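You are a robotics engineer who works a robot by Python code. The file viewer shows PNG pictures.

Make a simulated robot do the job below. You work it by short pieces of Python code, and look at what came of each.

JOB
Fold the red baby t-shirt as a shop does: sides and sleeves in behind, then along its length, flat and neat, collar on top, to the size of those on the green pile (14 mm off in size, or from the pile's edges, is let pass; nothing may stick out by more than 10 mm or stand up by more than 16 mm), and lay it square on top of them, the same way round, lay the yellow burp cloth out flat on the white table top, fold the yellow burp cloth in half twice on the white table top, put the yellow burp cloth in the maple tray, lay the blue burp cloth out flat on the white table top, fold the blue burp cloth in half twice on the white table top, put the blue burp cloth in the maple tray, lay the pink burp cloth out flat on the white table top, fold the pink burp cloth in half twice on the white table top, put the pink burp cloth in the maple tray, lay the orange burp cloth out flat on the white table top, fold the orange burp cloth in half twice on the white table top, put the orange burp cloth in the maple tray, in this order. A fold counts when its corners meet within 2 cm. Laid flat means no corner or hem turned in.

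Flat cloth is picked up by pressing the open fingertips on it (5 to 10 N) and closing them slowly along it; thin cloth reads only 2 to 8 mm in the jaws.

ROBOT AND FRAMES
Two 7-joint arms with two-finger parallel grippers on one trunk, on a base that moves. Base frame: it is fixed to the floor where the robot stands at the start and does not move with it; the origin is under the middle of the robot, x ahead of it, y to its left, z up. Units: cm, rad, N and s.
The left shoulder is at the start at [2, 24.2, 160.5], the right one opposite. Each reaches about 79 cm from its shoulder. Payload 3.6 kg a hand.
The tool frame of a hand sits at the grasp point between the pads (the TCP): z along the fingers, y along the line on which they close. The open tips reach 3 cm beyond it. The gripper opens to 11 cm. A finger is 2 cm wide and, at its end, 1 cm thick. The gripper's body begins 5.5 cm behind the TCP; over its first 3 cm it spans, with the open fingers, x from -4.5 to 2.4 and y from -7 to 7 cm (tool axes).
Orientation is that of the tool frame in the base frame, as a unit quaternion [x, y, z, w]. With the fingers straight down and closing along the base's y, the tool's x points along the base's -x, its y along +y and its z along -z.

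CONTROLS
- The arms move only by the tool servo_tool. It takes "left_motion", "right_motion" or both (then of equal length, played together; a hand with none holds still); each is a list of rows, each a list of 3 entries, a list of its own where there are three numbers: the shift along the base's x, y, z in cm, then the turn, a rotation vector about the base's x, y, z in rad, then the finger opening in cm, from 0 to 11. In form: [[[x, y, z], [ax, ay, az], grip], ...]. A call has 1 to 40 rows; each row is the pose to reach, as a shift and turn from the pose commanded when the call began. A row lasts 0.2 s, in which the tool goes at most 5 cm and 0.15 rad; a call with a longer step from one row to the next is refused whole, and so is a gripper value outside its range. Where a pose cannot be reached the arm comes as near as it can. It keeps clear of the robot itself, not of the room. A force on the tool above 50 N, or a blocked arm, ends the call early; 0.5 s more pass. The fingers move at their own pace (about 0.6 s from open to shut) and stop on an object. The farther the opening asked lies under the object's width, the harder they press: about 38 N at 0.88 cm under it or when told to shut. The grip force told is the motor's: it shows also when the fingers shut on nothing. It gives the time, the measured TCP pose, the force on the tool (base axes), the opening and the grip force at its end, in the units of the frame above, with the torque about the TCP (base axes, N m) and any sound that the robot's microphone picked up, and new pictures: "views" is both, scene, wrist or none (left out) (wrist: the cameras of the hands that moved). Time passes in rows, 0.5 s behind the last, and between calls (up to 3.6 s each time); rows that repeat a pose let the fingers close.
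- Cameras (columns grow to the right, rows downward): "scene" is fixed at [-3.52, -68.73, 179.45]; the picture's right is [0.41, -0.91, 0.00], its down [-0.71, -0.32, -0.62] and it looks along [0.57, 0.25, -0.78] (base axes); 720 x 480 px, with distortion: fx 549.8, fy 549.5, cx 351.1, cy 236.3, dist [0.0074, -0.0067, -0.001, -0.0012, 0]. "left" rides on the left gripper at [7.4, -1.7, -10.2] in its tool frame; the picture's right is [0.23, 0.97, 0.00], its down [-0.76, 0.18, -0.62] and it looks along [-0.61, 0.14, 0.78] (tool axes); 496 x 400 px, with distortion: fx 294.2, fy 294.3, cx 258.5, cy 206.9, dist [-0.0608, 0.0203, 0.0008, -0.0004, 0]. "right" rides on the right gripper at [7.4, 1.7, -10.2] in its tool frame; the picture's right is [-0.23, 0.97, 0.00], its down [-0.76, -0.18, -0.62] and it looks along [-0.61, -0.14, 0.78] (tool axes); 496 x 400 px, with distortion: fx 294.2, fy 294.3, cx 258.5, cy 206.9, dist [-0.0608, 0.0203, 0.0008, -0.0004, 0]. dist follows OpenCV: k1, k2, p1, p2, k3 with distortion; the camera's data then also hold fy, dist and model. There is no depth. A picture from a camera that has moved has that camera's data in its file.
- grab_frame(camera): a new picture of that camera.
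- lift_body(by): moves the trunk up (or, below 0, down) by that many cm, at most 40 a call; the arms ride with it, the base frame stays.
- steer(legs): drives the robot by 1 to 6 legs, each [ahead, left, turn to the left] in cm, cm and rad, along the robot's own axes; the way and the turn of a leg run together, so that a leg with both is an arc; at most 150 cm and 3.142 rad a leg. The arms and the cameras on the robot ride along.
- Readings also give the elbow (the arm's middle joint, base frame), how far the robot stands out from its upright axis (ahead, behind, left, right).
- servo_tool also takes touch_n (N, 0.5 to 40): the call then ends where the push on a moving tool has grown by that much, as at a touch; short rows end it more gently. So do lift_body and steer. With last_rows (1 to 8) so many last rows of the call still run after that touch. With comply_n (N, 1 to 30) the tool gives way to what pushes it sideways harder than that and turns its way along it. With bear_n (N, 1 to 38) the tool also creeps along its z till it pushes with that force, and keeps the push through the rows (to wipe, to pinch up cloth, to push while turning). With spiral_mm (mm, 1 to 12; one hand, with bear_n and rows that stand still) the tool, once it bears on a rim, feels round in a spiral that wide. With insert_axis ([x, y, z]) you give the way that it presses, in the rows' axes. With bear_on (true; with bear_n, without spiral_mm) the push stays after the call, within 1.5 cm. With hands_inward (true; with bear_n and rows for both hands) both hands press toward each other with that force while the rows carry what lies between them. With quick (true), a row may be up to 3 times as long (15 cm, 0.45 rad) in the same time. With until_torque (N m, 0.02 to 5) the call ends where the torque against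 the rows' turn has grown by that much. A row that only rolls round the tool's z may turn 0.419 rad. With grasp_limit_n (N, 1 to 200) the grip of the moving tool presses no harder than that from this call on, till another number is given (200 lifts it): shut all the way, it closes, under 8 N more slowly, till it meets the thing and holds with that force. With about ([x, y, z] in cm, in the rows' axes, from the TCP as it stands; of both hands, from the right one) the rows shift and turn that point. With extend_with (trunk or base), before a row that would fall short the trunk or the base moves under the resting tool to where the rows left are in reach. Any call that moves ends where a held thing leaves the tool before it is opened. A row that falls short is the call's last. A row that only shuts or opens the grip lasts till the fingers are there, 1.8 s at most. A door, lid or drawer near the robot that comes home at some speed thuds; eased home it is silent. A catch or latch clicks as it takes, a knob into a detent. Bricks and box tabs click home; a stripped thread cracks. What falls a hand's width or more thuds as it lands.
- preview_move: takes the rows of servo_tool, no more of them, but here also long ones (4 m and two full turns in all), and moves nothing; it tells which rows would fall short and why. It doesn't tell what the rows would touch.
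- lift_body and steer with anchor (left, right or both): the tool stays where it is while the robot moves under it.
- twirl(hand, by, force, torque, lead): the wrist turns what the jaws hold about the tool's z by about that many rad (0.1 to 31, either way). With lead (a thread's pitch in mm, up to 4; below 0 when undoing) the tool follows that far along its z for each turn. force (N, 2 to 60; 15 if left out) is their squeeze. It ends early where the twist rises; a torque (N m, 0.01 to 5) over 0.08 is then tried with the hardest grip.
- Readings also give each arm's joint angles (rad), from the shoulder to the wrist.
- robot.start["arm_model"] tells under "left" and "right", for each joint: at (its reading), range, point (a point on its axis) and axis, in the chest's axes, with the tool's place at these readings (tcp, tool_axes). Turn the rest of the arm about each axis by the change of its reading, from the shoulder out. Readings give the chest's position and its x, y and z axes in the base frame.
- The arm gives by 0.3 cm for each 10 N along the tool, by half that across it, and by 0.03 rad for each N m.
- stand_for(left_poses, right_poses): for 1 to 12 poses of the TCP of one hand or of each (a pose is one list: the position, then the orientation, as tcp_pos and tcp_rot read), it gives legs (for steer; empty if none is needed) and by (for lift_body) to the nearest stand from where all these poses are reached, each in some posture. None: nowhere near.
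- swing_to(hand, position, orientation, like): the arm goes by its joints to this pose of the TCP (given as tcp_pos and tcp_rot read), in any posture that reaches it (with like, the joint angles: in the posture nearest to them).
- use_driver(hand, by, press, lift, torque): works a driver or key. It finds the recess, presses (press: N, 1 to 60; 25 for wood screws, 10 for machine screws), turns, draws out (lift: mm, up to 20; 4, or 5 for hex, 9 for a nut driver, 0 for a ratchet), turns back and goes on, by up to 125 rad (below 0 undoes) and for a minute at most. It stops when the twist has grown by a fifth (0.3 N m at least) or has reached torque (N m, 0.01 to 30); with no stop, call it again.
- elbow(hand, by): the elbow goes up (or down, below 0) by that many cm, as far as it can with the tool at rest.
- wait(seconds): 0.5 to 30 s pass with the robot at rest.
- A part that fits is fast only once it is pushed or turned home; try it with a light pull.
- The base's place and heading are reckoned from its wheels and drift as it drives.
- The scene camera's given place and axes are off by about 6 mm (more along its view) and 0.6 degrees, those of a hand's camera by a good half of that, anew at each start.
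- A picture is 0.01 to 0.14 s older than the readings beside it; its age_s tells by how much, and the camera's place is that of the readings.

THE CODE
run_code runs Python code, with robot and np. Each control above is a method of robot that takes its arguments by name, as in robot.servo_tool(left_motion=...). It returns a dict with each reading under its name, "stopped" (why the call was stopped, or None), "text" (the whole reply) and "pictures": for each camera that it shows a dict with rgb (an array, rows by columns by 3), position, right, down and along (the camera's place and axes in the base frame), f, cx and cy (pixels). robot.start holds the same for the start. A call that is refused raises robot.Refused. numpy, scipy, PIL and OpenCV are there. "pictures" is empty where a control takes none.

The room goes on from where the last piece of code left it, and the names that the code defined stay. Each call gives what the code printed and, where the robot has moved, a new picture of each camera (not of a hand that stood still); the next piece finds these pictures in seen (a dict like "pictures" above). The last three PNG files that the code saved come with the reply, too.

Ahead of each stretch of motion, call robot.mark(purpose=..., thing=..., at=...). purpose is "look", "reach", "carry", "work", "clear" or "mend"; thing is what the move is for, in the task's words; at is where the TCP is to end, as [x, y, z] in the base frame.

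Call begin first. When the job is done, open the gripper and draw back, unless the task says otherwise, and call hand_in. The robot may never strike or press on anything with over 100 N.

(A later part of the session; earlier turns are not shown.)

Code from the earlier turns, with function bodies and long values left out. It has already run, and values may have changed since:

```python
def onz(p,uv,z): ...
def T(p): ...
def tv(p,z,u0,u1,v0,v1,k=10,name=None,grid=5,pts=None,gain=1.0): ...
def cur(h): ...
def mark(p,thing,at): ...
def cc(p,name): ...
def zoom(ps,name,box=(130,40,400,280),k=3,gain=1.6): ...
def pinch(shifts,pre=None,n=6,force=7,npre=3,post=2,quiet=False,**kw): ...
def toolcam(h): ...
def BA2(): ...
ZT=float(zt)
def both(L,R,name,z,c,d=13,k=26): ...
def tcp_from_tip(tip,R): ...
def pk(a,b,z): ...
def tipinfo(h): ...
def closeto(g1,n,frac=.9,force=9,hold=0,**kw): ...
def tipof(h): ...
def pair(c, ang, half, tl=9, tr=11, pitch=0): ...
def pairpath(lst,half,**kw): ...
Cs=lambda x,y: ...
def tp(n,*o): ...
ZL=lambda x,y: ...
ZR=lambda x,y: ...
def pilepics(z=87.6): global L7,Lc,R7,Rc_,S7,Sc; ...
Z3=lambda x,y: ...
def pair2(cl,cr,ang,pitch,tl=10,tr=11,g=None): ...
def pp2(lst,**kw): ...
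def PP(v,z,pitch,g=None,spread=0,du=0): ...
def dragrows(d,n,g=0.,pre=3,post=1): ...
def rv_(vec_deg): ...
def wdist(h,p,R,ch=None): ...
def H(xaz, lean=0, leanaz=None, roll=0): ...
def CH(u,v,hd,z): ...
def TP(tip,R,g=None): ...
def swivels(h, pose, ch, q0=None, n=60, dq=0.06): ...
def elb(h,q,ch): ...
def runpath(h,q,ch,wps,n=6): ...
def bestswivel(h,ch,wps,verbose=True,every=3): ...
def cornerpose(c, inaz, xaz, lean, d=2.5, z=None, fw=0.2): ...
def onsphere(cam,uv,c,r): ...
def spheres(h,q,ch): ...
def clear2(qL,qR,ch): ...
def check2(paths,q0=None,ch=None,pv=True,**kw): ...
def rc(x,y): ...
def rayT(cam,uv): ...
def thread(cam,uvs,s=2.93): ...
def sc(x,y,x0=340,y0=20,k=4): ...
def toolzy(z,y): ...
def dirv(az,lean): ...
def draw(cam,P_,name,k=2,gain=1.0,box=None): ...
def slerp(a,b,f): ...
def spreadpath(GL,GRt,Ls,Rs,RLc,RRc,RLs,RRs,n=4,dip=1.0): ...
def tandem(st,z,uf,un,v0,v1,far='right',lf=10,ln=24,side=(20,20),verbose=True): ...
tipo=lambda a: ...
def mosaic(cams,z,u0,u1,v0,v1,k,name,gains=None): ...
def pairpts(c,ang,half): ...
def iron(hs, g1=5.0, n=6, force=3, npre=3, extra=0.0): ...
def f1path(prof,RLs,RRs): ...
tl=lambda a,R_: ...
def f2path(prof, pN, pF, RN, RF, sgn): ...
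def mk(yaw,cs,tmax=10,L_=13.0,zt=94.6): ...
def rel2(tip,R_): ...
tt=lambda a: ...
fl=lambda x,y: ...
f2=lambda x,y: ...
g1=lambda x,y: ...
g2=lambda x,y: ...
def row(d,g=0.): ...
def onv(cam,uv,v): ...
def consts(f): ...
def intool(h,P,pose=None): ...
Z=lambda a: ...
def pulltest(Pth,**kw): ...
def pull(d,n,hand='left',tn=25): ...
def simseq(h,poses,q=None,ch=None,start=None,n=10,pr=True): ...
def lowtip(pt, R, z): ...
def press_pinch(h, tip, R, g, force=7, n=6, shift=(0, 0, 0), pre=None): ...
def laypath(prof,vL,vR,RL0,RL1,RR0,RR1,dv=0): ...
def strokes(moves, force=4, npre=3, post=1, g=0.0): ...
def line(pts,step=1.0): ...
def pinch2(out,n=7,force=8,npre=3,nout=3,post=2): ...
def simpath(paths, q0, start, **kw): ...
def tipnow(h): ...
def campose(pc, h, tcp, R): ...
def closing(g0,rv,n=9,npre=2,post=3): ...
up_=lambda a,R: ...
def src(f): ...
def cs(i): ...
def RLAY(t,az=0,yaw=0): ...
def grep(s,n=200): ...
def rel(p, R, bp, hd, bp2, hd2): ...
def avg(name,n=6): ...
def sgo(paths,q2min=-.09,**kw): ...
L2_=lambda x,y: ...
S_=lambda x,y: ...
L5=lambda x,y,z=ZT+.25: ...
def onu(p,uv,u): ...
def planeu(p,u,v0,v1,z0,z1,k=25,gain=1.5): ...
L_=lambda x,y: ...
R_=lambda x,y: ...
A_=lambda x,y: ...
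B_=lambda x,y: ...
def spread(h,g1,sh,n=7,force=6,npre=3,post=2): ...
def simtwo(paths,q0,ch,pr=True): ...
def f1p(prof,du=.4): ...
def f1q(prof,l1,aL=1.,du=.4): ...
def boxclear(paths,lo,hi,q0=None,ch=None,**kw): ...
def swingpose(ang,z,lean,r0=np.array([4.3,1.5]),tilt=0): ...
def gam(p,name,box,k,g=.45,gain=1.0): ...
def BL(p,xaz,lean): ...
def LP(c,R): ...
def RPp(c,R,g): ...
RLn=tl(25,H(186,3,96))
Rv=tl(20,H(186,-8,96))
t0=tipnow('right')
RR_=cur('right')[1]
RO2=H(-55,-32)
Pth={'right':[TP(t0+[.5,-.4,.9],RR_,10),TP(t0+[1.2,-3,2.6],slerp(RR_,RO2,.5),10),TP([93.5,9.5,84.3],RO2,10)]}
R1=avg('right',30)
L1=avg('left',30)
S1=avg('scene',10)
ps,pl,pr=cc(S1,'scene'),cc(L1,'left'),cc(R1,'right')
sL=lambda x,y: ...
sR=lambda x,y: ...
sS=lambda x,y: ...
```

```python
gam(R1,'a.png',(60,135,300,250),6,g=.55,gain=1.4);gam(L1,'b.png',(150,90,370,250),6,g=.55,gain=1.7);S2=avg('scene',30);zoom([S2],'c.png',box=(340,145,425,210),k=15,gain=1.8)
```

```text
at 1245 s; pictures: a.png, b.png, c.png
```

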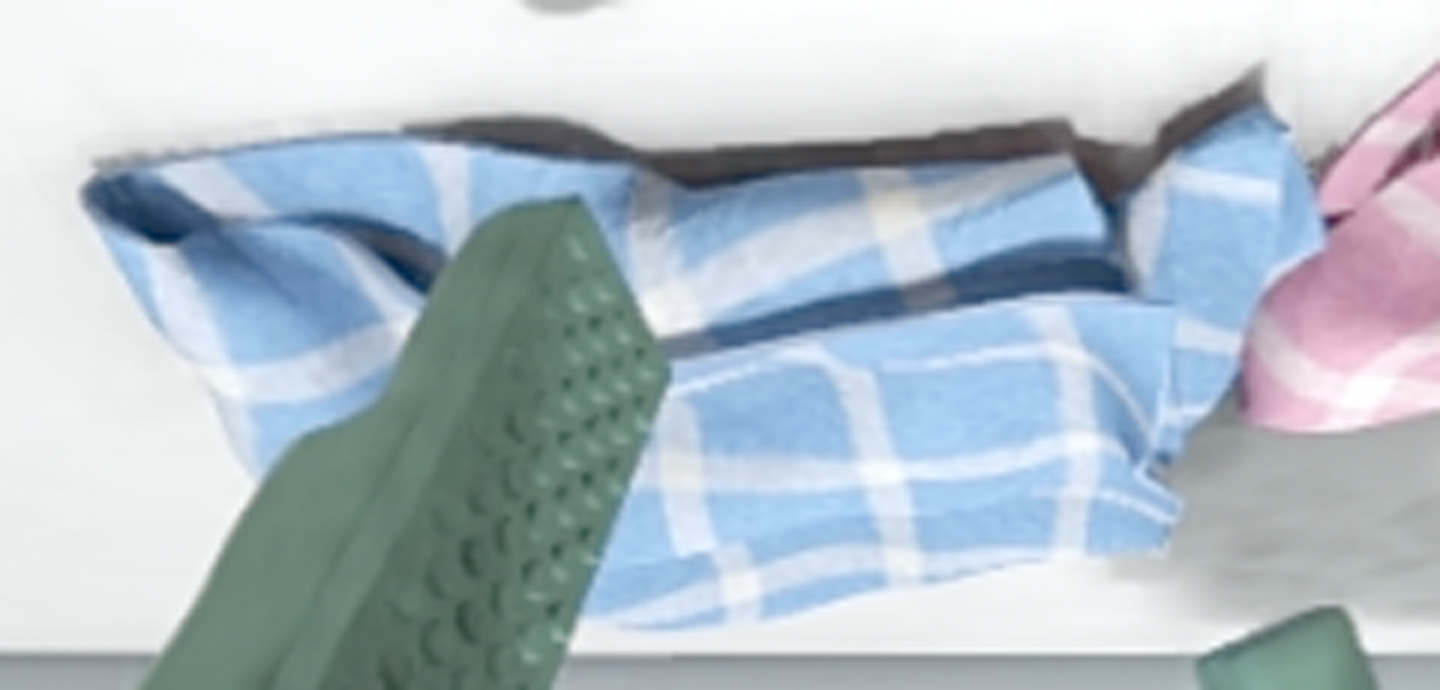

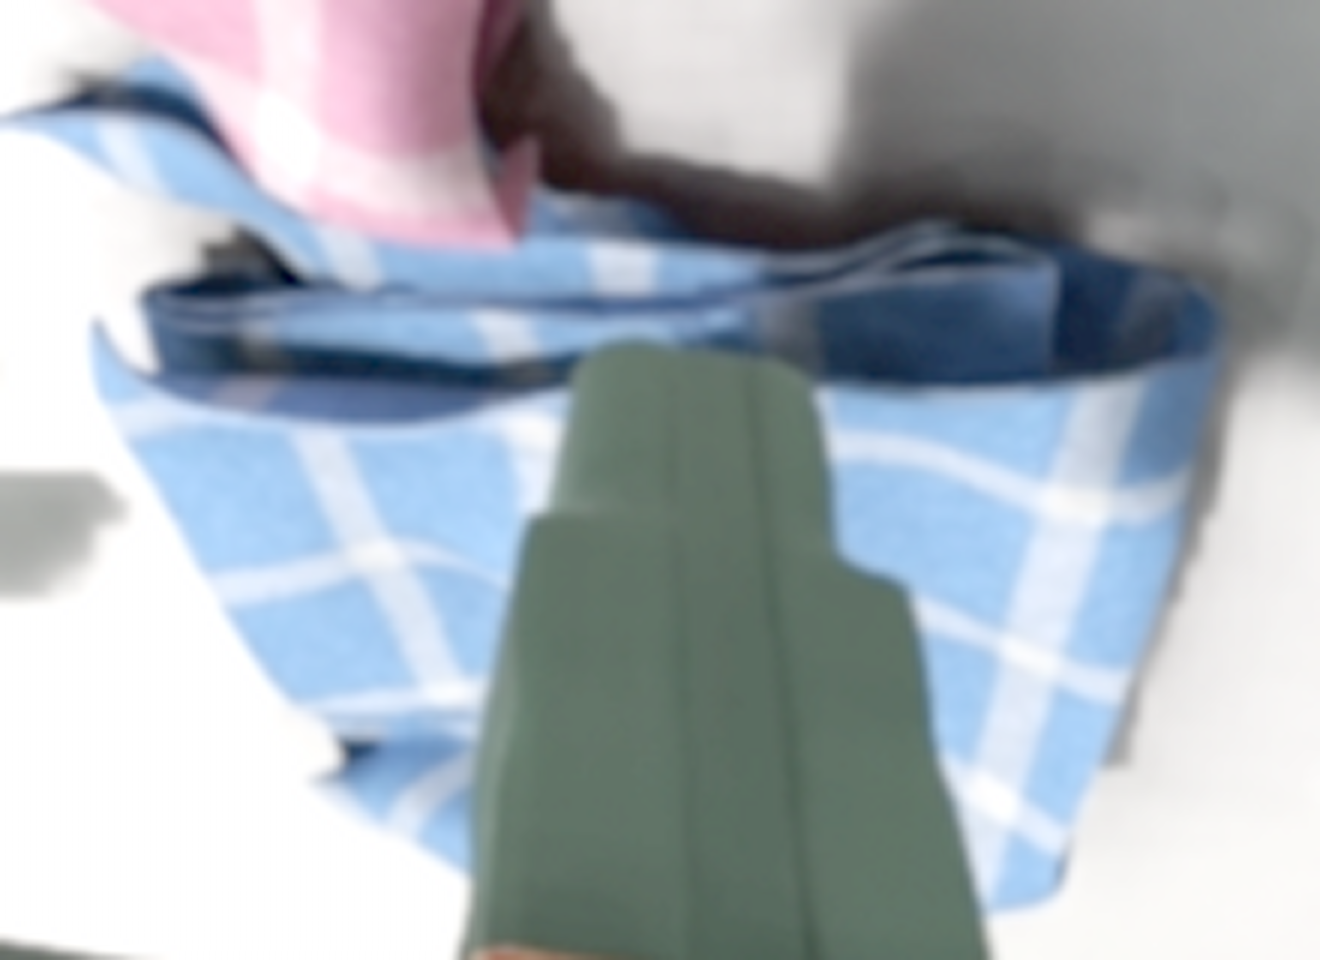

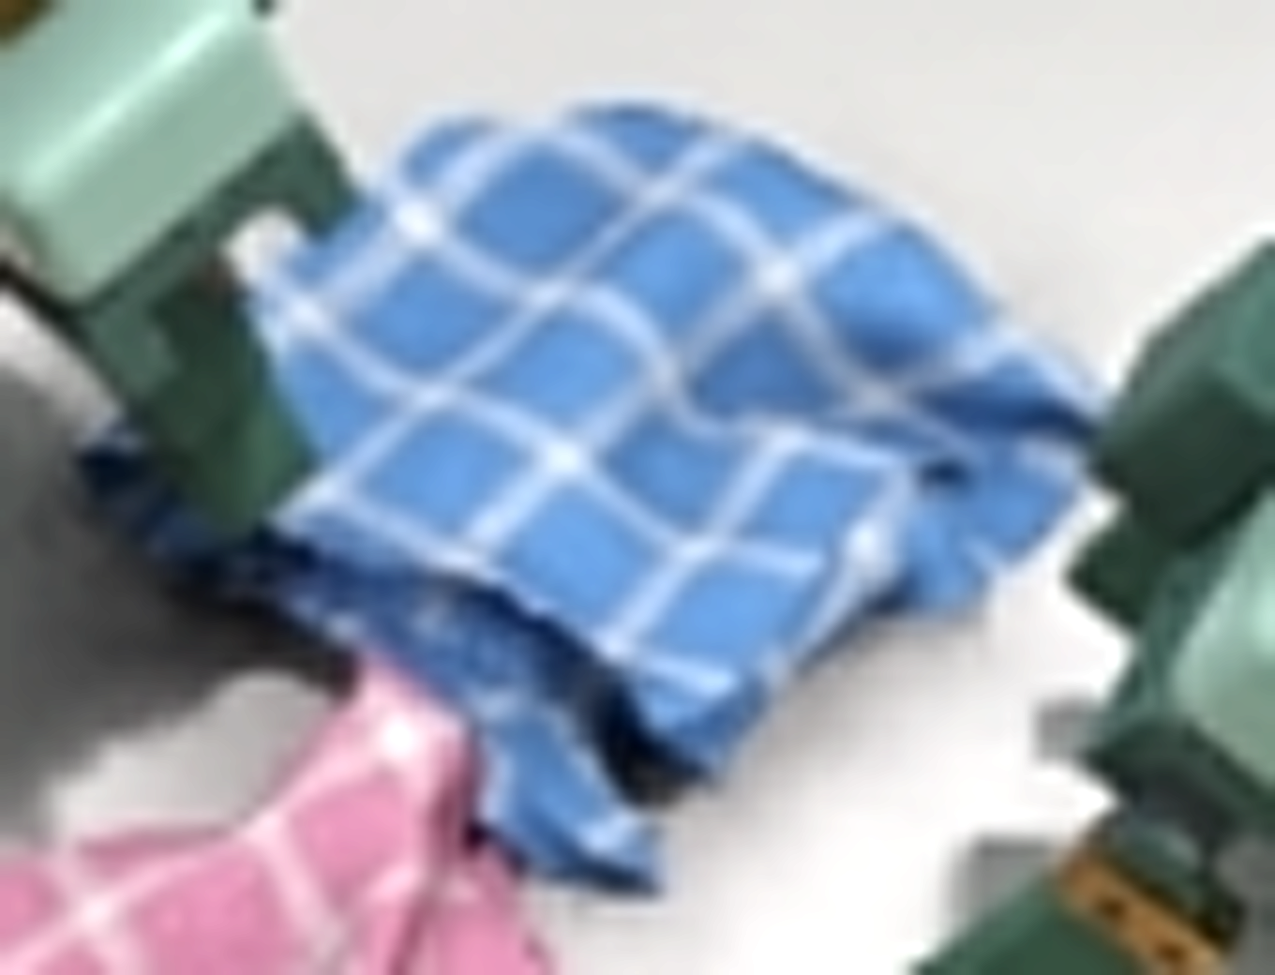

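```python
ps=cc(S2,'scene')
sL=lambda x,y:(150+x/6,90+y/6);sR=lambda x,y:(60+x/6,135+y/6);sS=lambda x,y:(340+x/15,145+y/15)
tp('top corner',(pl,sL(95,318)),(pr,sR(1175,303)))
tp('2nd corner',(pl,sL(145,295)),(pr,sR(1072,158)),(ps,sS(715,772)))
tp('3rd corner',(pl,sL(-15,125)),(pr,sR(1262,105)),(ps,sS(660,885)))
tp('bottom corner',(pr,sR(1287,128)),(ps,sS(600,875)))
tp('top X1',(pl,sL(385,560)),(ps,sS(700,550)))
tp('top X nose',(pl,sL(1085,505)),(ps,sS(305,315)))
tp('top X nose2',(pl,sL(1035,665)),(ps,sS(415,218)))
tp('nose near',(pl,sL(1225,320)),(ps,sS(85,455)))
tp('far right',(pr,sR(85,190)),(ps,sS(1130,440)))
tp('nose far',(pl,sL(1050,895)),(ps,sS(620,105)))
for n,uv,z in[('inner nose',sL(1055,270),81.3),('nose shadow',sL(1120,765),80),('nose shadow',sL(1215,450),80)]: print(n,T(onz(pl,uv,z)).round(1))
```

```text
top corner [90.94 15.38 82.6 ] [0.03, 0.03]
2nd corner [92.1  15.3  80.87] [0.19, 0.06, 0.15]
3rd corner [90.2  13.59 80.9 ] [0.27, 0.19, 0.33]
bottom corner [89.42 14.68 80.36] [0.03, 0.03]
top X1 [93.97 18.89 81.99] [0.23, 0.23]
top X nose [91.25 27.14 80.48] [0.62, 0.62]
top X nose2 [93.99 27.92 80.8 ] [0.59, 0.59]
nose near [86.54 26.19 81.28] [0.05, 0.05]
far right [102.57  18.6   80.45] [0.27, 0.27]
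nose far [99.77 30.54 79.79] [0.28, 0.28]
inner nose [86.8 24.5 81.3]
nose shadow [95.7 29.8 80. ]
nose shadow [89.4 27.7 80. ]
at 1245 s; pictures: none, as the robot has not moved
```

```python
nB=np.array([np.cos(np.radians(108)),np.sin(np.radians(108)),0]);eB=np.array([93.0,28.5,0])
RB=tl(8,H(198,3,288))
cB=eB-1.1*nB
Pth={'left':[TP([89.5,24.5,86.5],slerp(cur('left')[1],RB,.5),3),TP(cB+[0,0,84.3],RB,4.4)]}
check2(Pth,pv=False,step=2.5)
mark('reach','blue burp cloth',cB+[0,0,83.4])
r=sgo(Pth,step=2.5,cmin=.5);tipinfo('left')
L1=avg('left',20);gam(L1,'b.png',(120,0,400,240),5,g=.55,gain=1.6);pl=cc(L1,'left')
tv(pl,ZT+.8,83,100,18,34,55,'a.png',grid=1,gain=2);
```

```text
left q_end [ 0.8   0.19 -0.59  1.22  1.16 -1.93  1.12] elb [ 61.3  32.3 103.5] | arm max v 39.9, elbow min z 99.1, q2min 0.19 q4min 1.22 q6 -1.99..-1.85 err 0.0
  clearance 10.1 (13, 13) row 4
t=1247.4 stopped: None
  > stops so far: 4, the hardest at 51 N
  left [92.87 27.63 87.72] z [ 0.16 -0.05 -0.99] F [-1.16 -0.61 -0.7 ] op 4.39 0.1 elb [ 61.37  32.48 103.4 ] q [ 0.8   0.2  -0.6   1.24  1.17 -1.95  1.13]
  right [94.36  8.29 86.59] z [-0.3   0.44 -0.85] F [-0.35 -0.88  0.2 ] op 9.94 0.0 elb [ 83.29 -22.27 110.44] q [ 1.13  0.29 -1.37  1.02  2.05 -1.36 -0.95]
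left pad low edges [[91.75, 29.27, 84.42], [93.63, 29.88, 84.69], [93.05, 25.1, 84.83], [94.93, 25.71, 85.1]]
at 1247 s; pictures: scene, left, b.png, a.png
```

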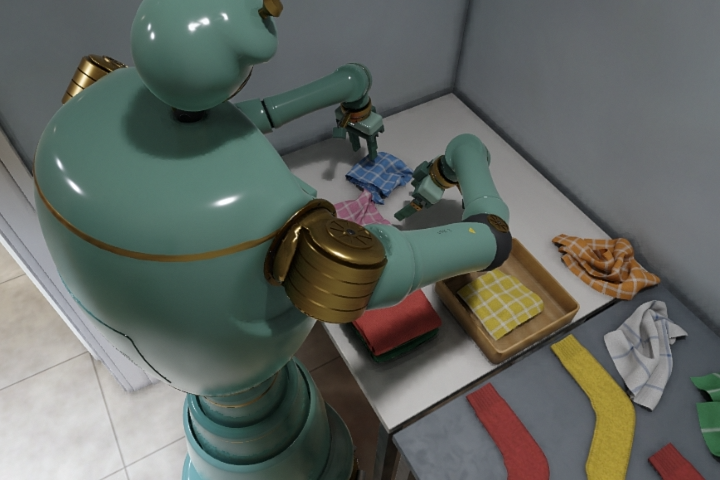

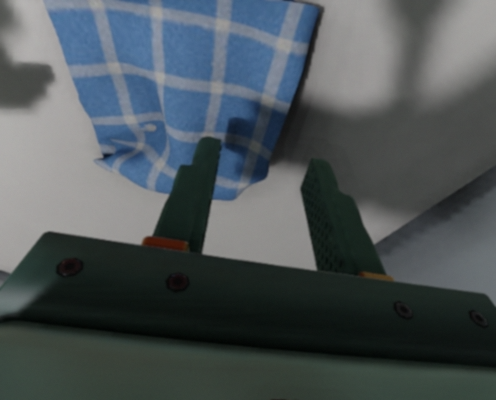

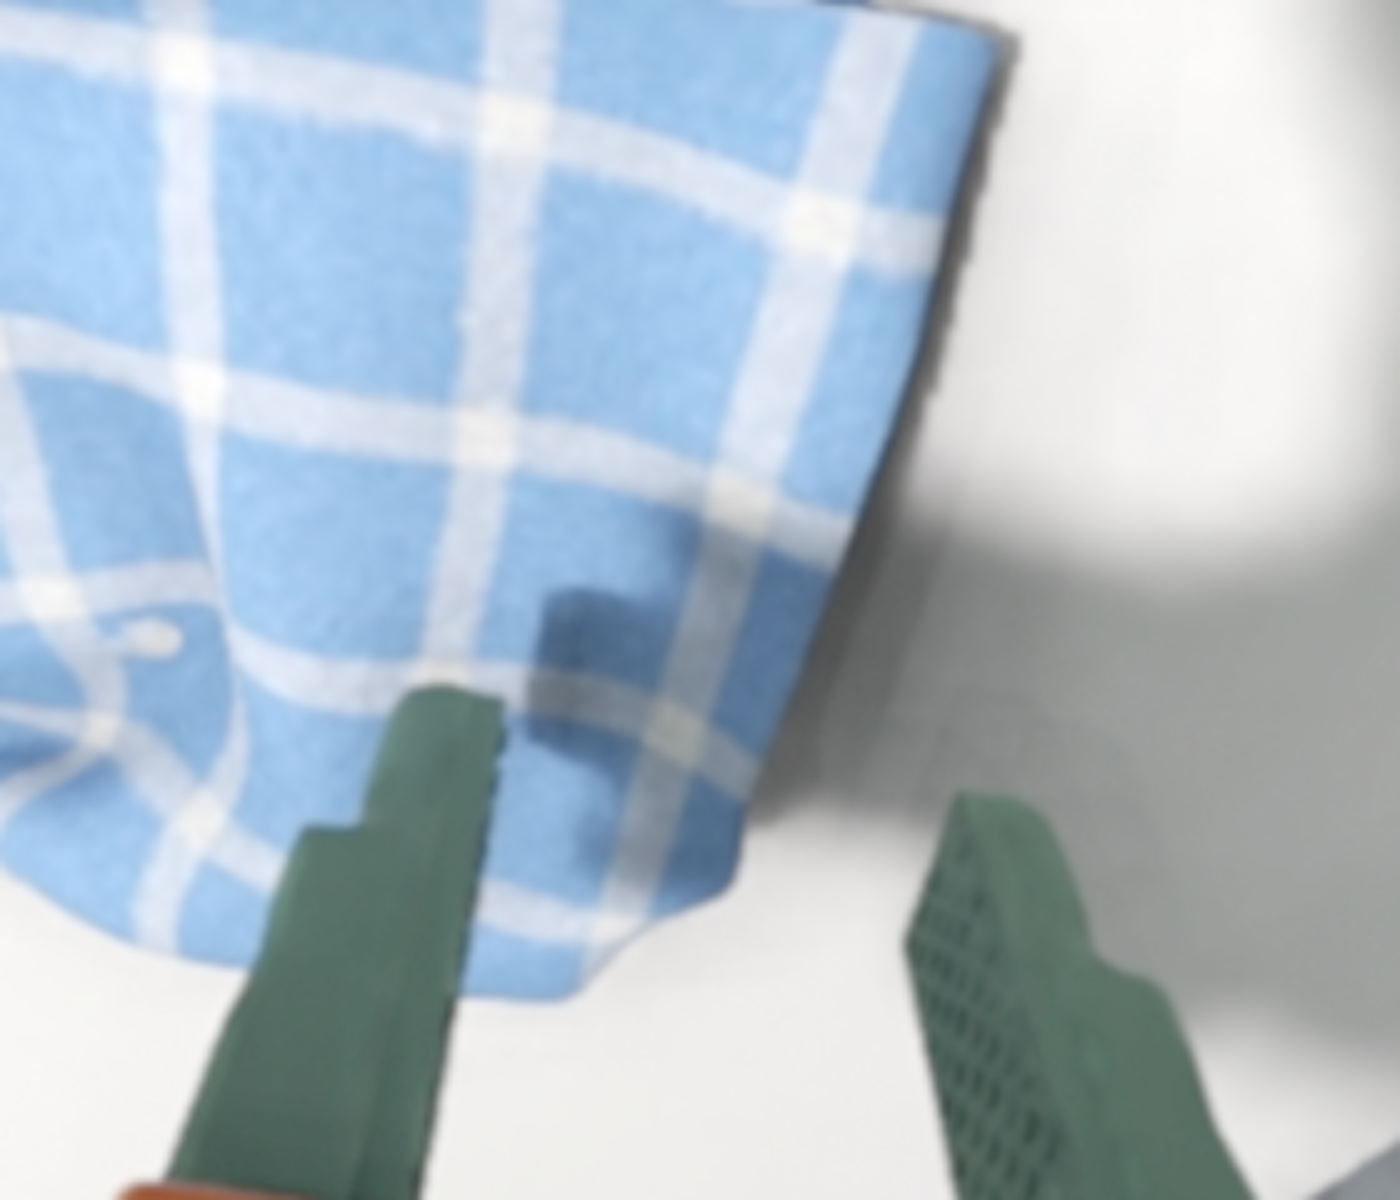

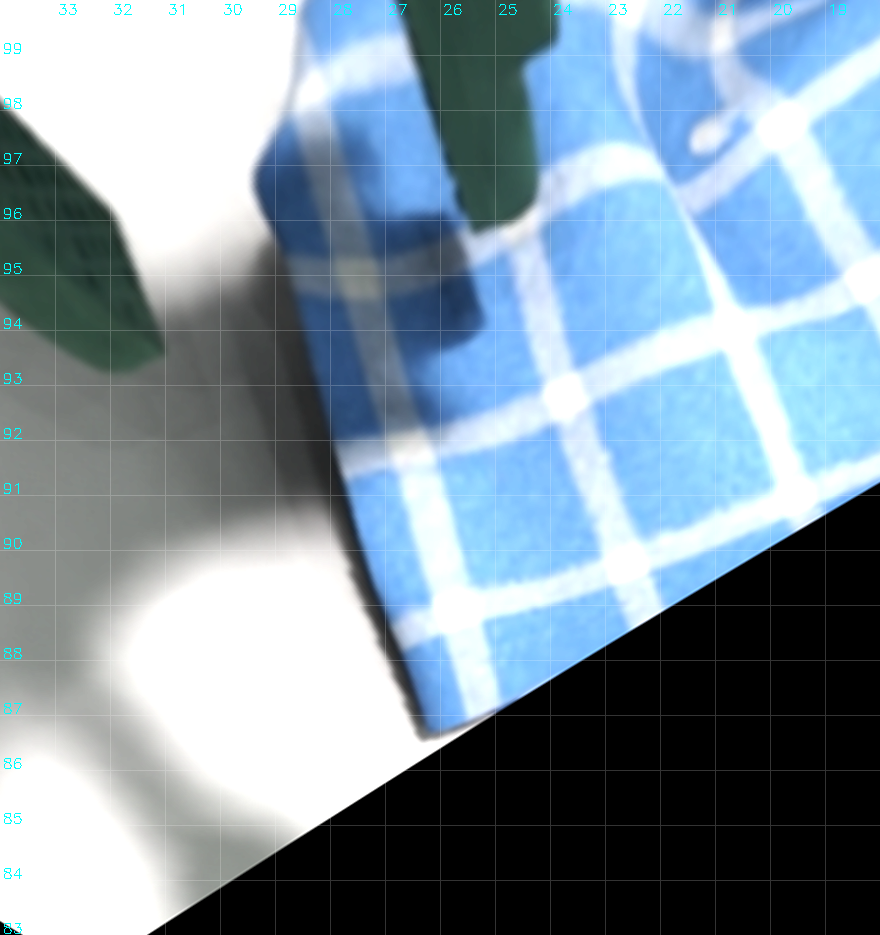

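```python
t0=tipnow('left');c1=t0-.2*nB
r=sgo({'left':[TP([c1[0],c1[1],80.85],cur('left')[1],4.4)]},step=1.8,cmin=.5,quiet=True)
r=pinch({'left':-1.8*nB},force=9,n=7);tipinfo('left')
L1,R1,S1=avg('left',10),avg('right',20),avg('scene',10);gam(L1,'b.png',(60,0,400,240),4,g=.55,gain=1.6);gam(R1,'a.png',(60,100,380,250),4.5,g=.55,gain=1.3)
```

```text
t=1251.6 stopped: None
  > stops so far: 4, the hardest at 51 N
  left [93.71 25.81 83.51] z [ 0.16 -0.05 -0.99] F [-0.05  3.44  8.9 ] op 0.29 38.1 elb [ 61.99  30.43 103.2 ] q [ 0.8   0.14 -0.64  1.09  1.05 -1.75  1.03]
  right [94.32  8.29 86.62] z [-0.3   0.44 -0.85] F [-0.55 -0.78  0.4 ] op 9.94 0.0 elb [ 83.29 -22.27 110.44] q [ 1.13  0.29 -1.37  1.02  2.05 -1.36 -0.95]
left pad low edges [[93.2, 25.5, 80.4], [95.09, 26.11, 80.68], [93.29, 25.22, 80.43], [95.17, 25.84, 80.71]]
at 1252 s; pictures: scene, left, b.png, a.png
```

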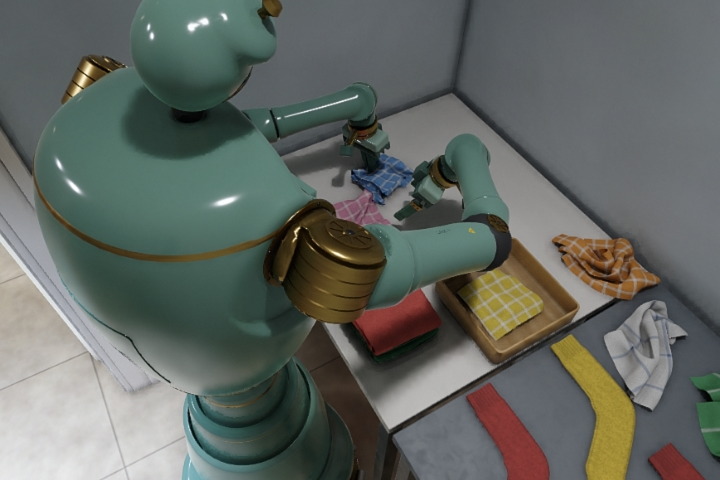

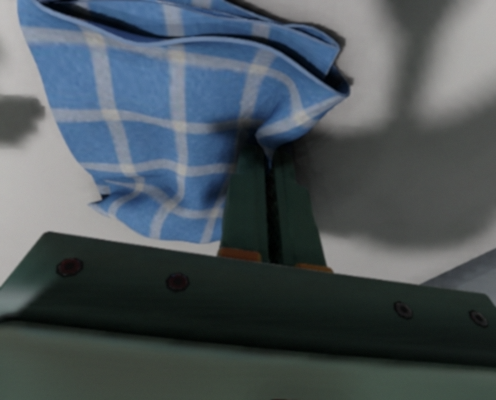

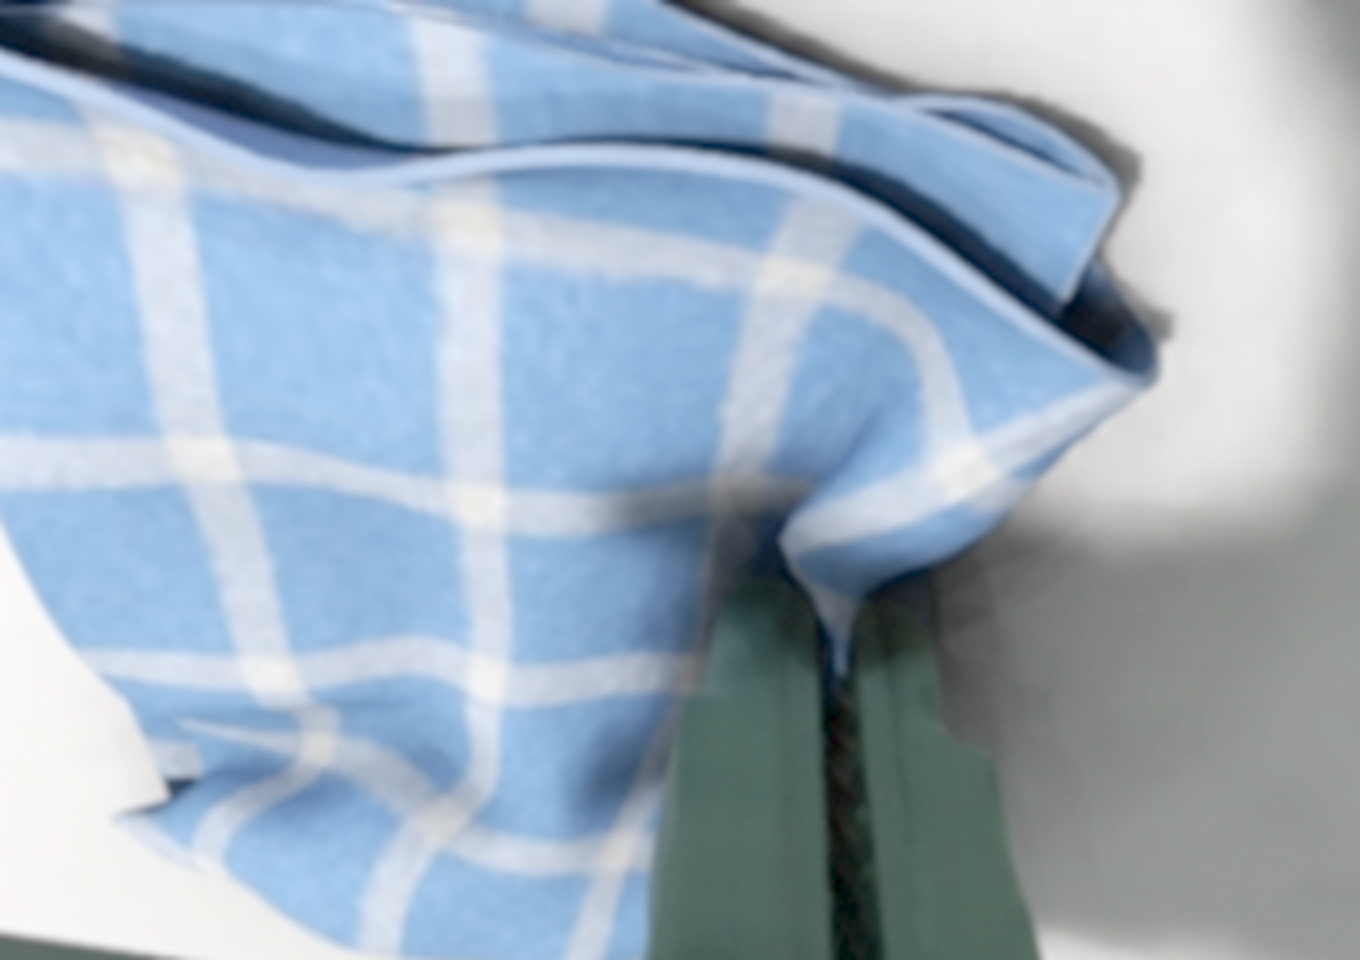

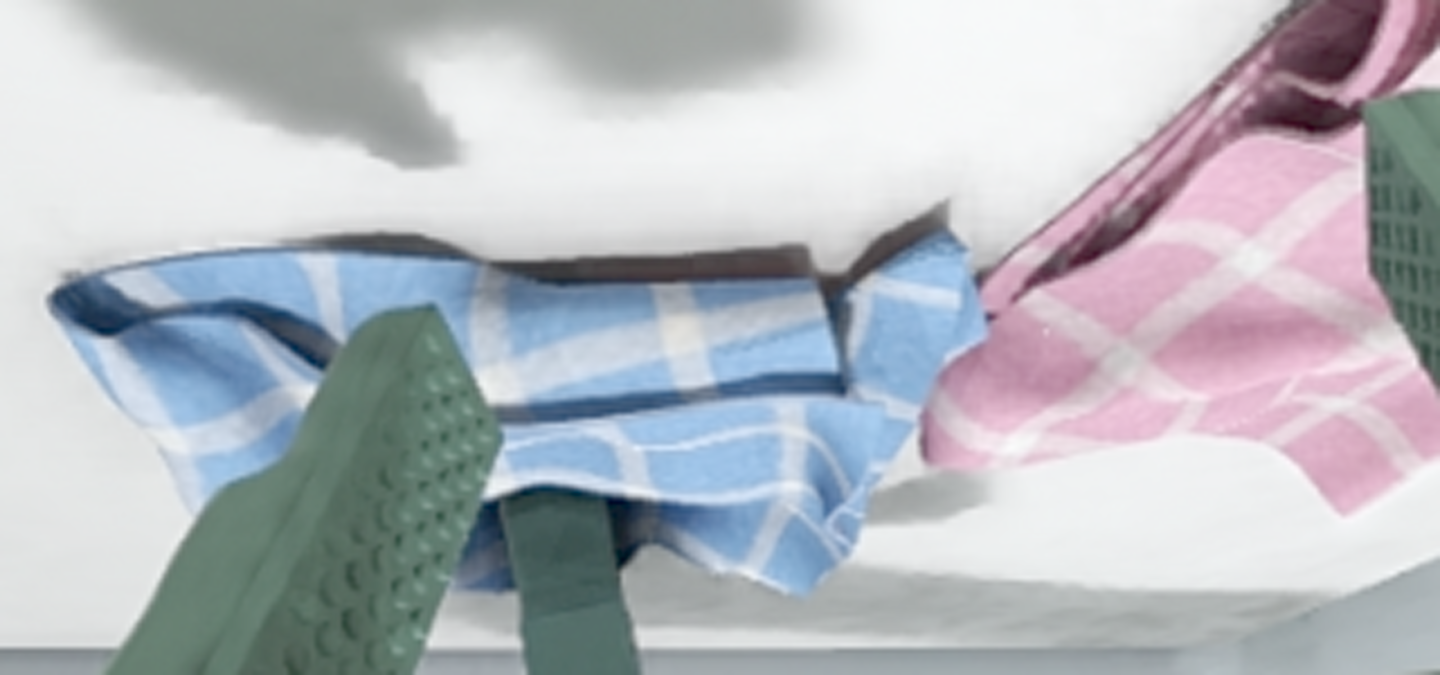

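```python
mark('work','pink burp cloth',[96.4,21.2,84])
t0=tipnow('left');lk=np.array([88.2,18.3,0]);R0=cur('left')[1]
def swingB(a,sh,z,tilt):
    c,s=np.cos(np.radians(a)),np.sin(np.radians(a));d=t0-lk
    return TP([lk[0]+c*d[0]-s*d[1]+sh[0],lk[1]+s*d[0]+c*d[1]+sh[1],z],tl(tilt,H(198+a,3,288+a)),0)
Pth={'left':[swingB(-3,[0,-.1],81.2,9),swingB(-14,[.2,-.6],81.3,11),swingB(-25,[.3,-1.3],81.3,13)]}
check2(Pth,pv=False,step=.8,astep=.05)
r=sgo(Pth,step=.8,astep=.05,cmin=.5)
R1,S1=avg('right',30),avg('scene',16);gam(R1,'a.png',(200,100,380,240),8,g=.55,gain=1.3);zoom([S1],'c.png',box=(325,160,405,235),k=12,gain=1.8)
```

```text
left q_end [ 0.87  0.06 -0.75  1.    1.02 -1.63  0.63] elb [ 64.1  28.6 104.7] | arm max v 36.5, elbow min z 103.4, q2min 0.06 q4min 1.00 q6 -1.76..-1.63 err 0.0
  clearance 2.9 (13, 13) row 10
t=1254.3 stopped: None
  > stops so far: 4, the hardest at 51 N
  left [96.25 21.15 83.82] z [ 0.21 -0.05 -0.98] F [ 0.07  0.92 -0.1 ] op 0.29 37.8 elb [ 63.87  28.54 104.65] q [ 0.86  0.06 -0.75  0.99  1.01 -1.63  0.64]
  right [94.38  8.29 86.59] z [-0.3   0.44 -0.85] F [0.24 0.18 0.4 ] op 9.94 0.1 elb [ 83.29 -22.27 110.44] q [ 1.13  0.29 -1.37  1.02  2.05 -1.36 -0.95]
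at 1254 s; pictures: scene, left, a.png, c.png
```

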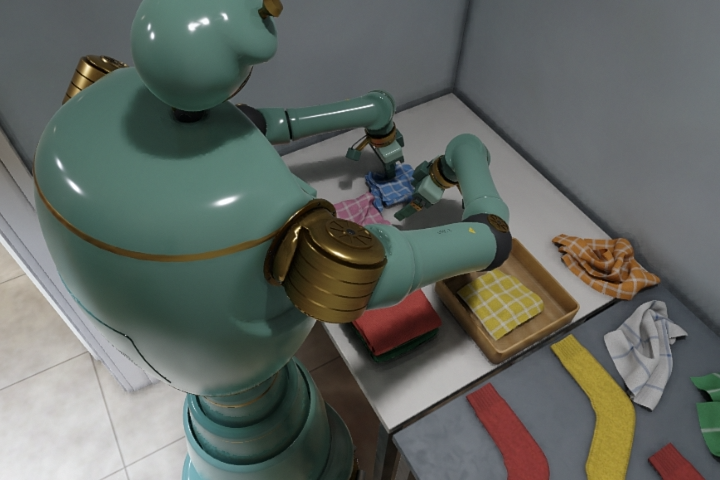

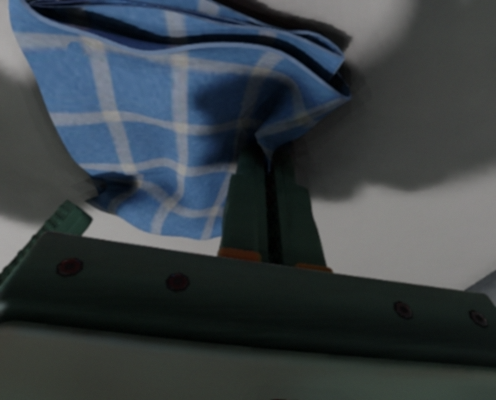

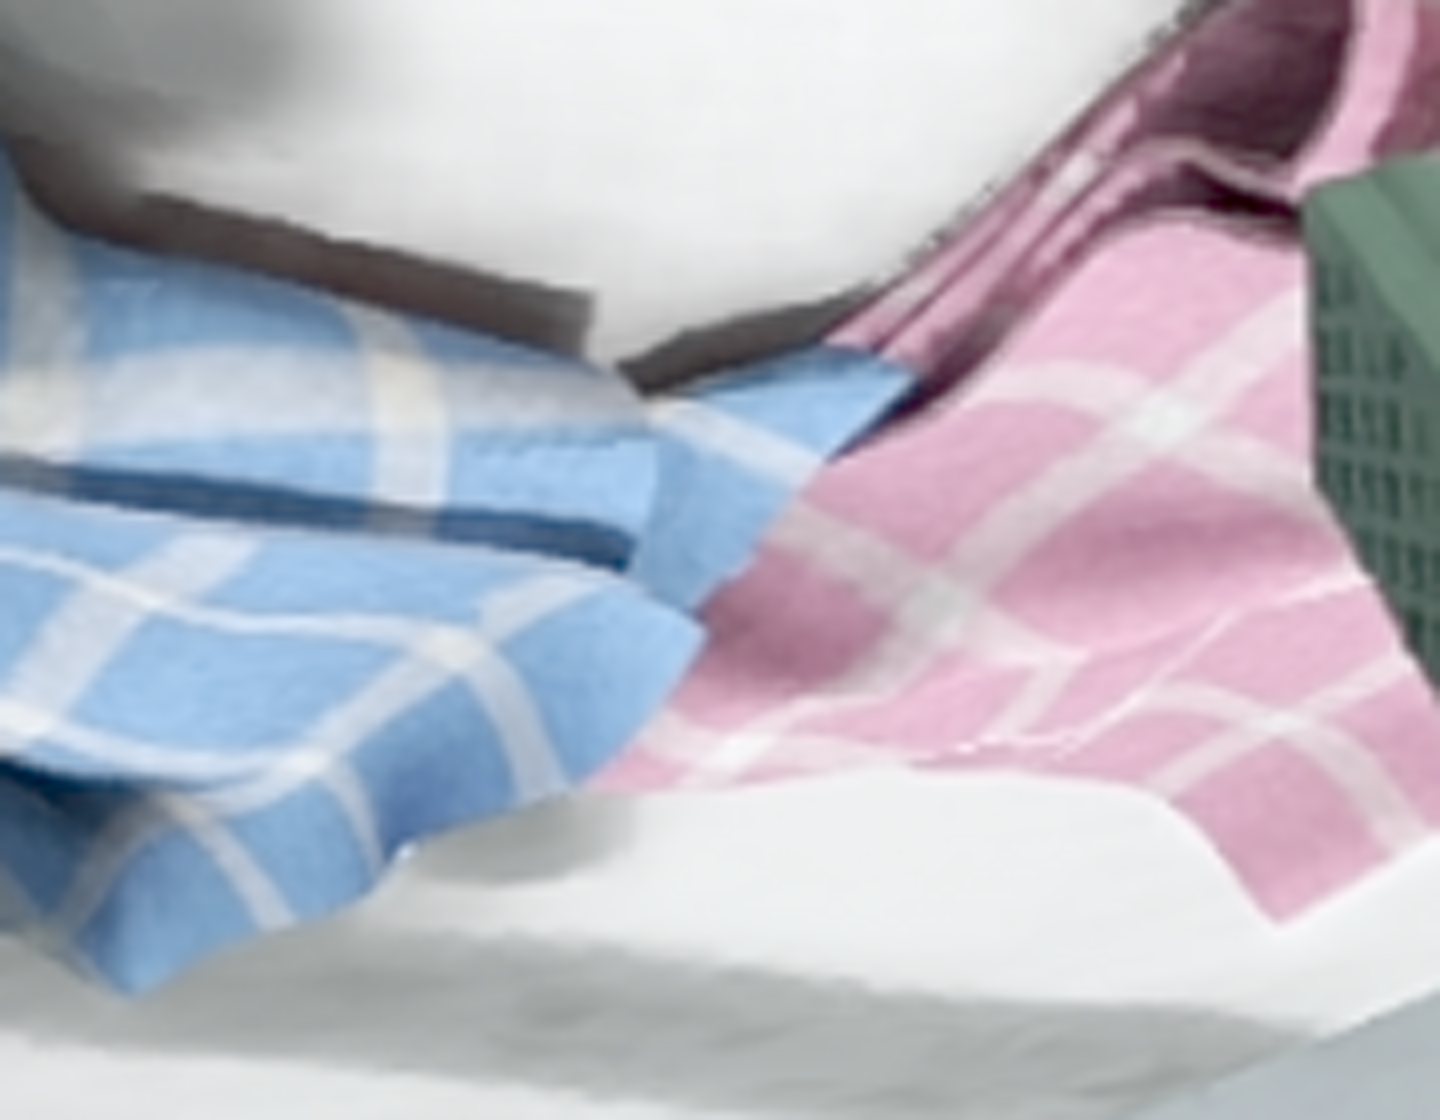

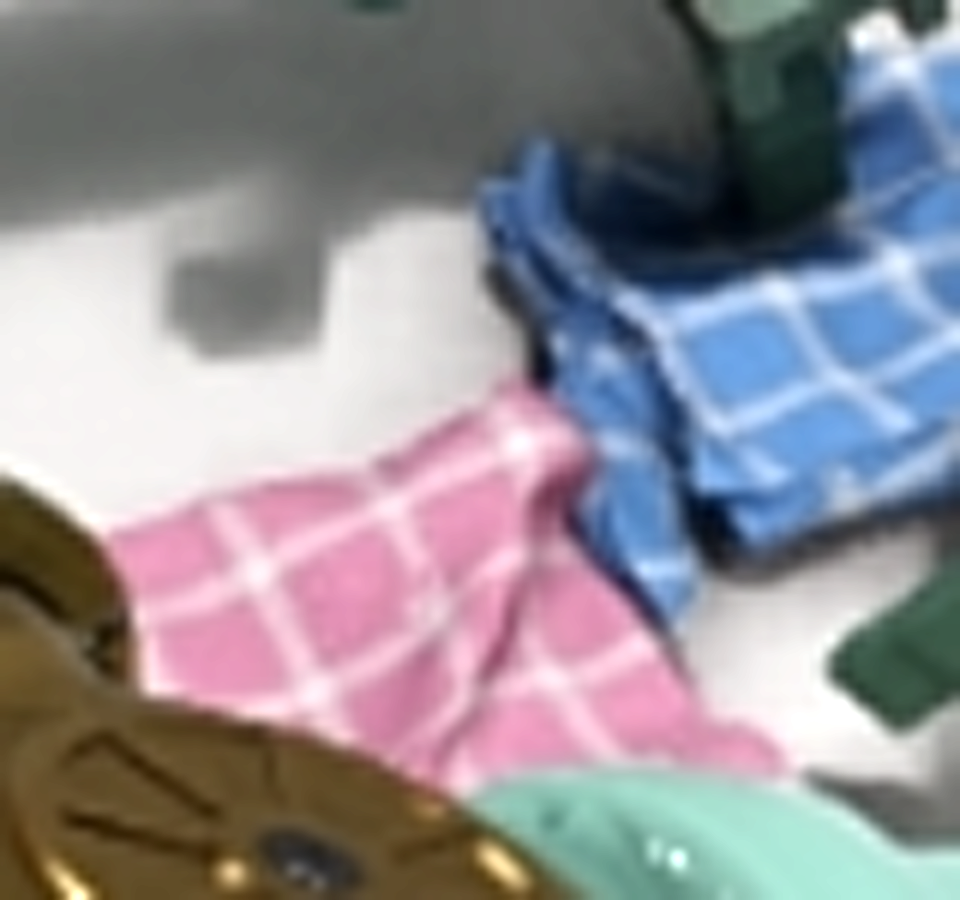

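```python
ps,pr=cc(S1,'scene'),cc(R1,'right')
sR=lambda x,y:(200+x/8,100+y/8);sS=lambda x,y:(325+x/12,160+y/12)
tp('last X',(ps,sS(518,440)),(pr,sR(740,750)))
tp('X2',(ps,sS(545,545)),(pr,sR(935,605)))
tp('X3',(ps,sS(555,682)),(pr,sR(1160,425)))
tp('blue 3rd',(ps,sS(675,628)),(pr,sR(918,375)))
tp('blue top',(ps,sS(695,485)),(pr,sR(708,628)))
tp('blue 2nd',(ps,sS(745,545)),(pr,sR(655,420)))
for z in(80.8,81.3,81.8): print('tip',T(onz(ps,sS(520,380),z)).round(2))
for n,uv,z in[('bottom stripe2',sR(895,298),80.15),('R stripe',sR(1070,172),80.45)]: print(n,T(onz(pr,uv,z)).round(2))
for n,uv,z in[('R hem',sS(372,487),80.3),('R hem',sS(490,395),80.3),('near-left',sS(108,540),80.6)]: print(n,T(onz(ps,uv,z)).round(2))
print('near-left',T(onz(pr,sR(1282,922),80.6)).round(1))
gam(R1,'a.png',(250,40,496,240),5,g=.55,gain=1.3)
```

```text
last X [87.13 16.48 82.31] [0.06, 0.06]
X2 [86.32 14.12 81.85] [0.0, 0.0]
X3 [85.15 11.82 80.93] [0.14, 0.14]
blue 3rd [87.88 11.74 80.95] [0.08, 0.08]
blue top [89.31 13.41 82.69] [0.04, 0.04]
blue 2nd [90.05 12.59 81.26] [0.01, 0.01]
tip [88.74 18.96 80.8 ]
tip [88.48 18.57 81.3 ]
tip [88.22 18.18 81.8 ]
bottom stripe2 [87.88 11.9  80.15]
R stripe [87.8   9.63 80.45]
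R hem [84.88 18.34 80.3 ]
R hem [88.25 19.31 80.3 ]
near-left [79.45 19.51 80.6 ]
near-left [71.6 25.1 80.6]
at 1254 s; pictures: a.png
```

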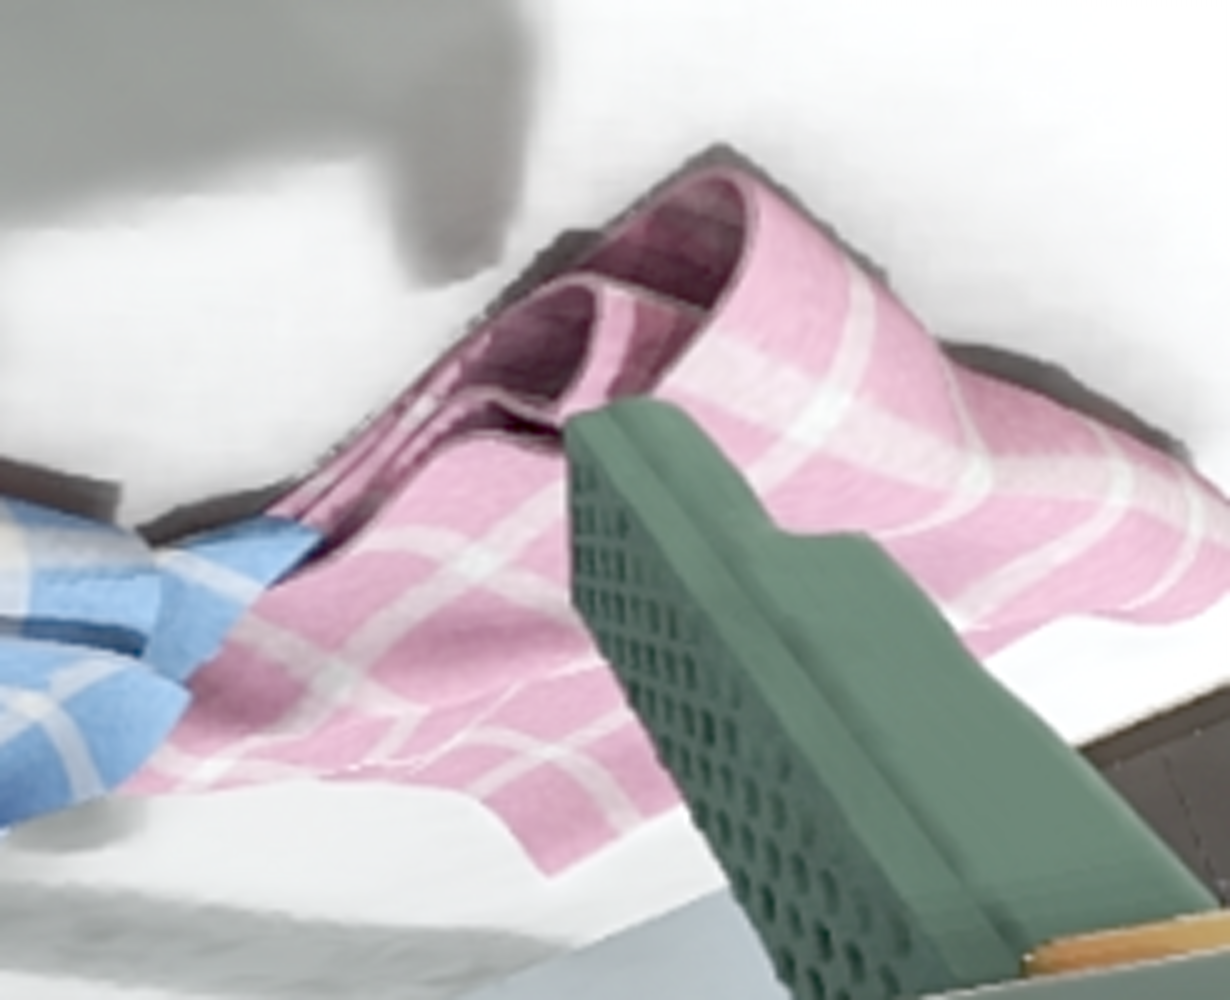

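```python
Pth={'left':[swingB(-26,[.5,-2.35],81.2,13)]}
r=sgo(Pth,step=.4,astep=.05,cmin=.5,quiet=True)
R1,S1=avg('right',30),avg('scene',30);gam(R1,'a.png',(200,100,380,240),8,g=.55,gain=1.3);zoom([S1],'c.png',box=(345,175,395,225),k=20,gain=1.7)
```

```text
at 1256 s; pictures: scene, left, a.png, c.png
```

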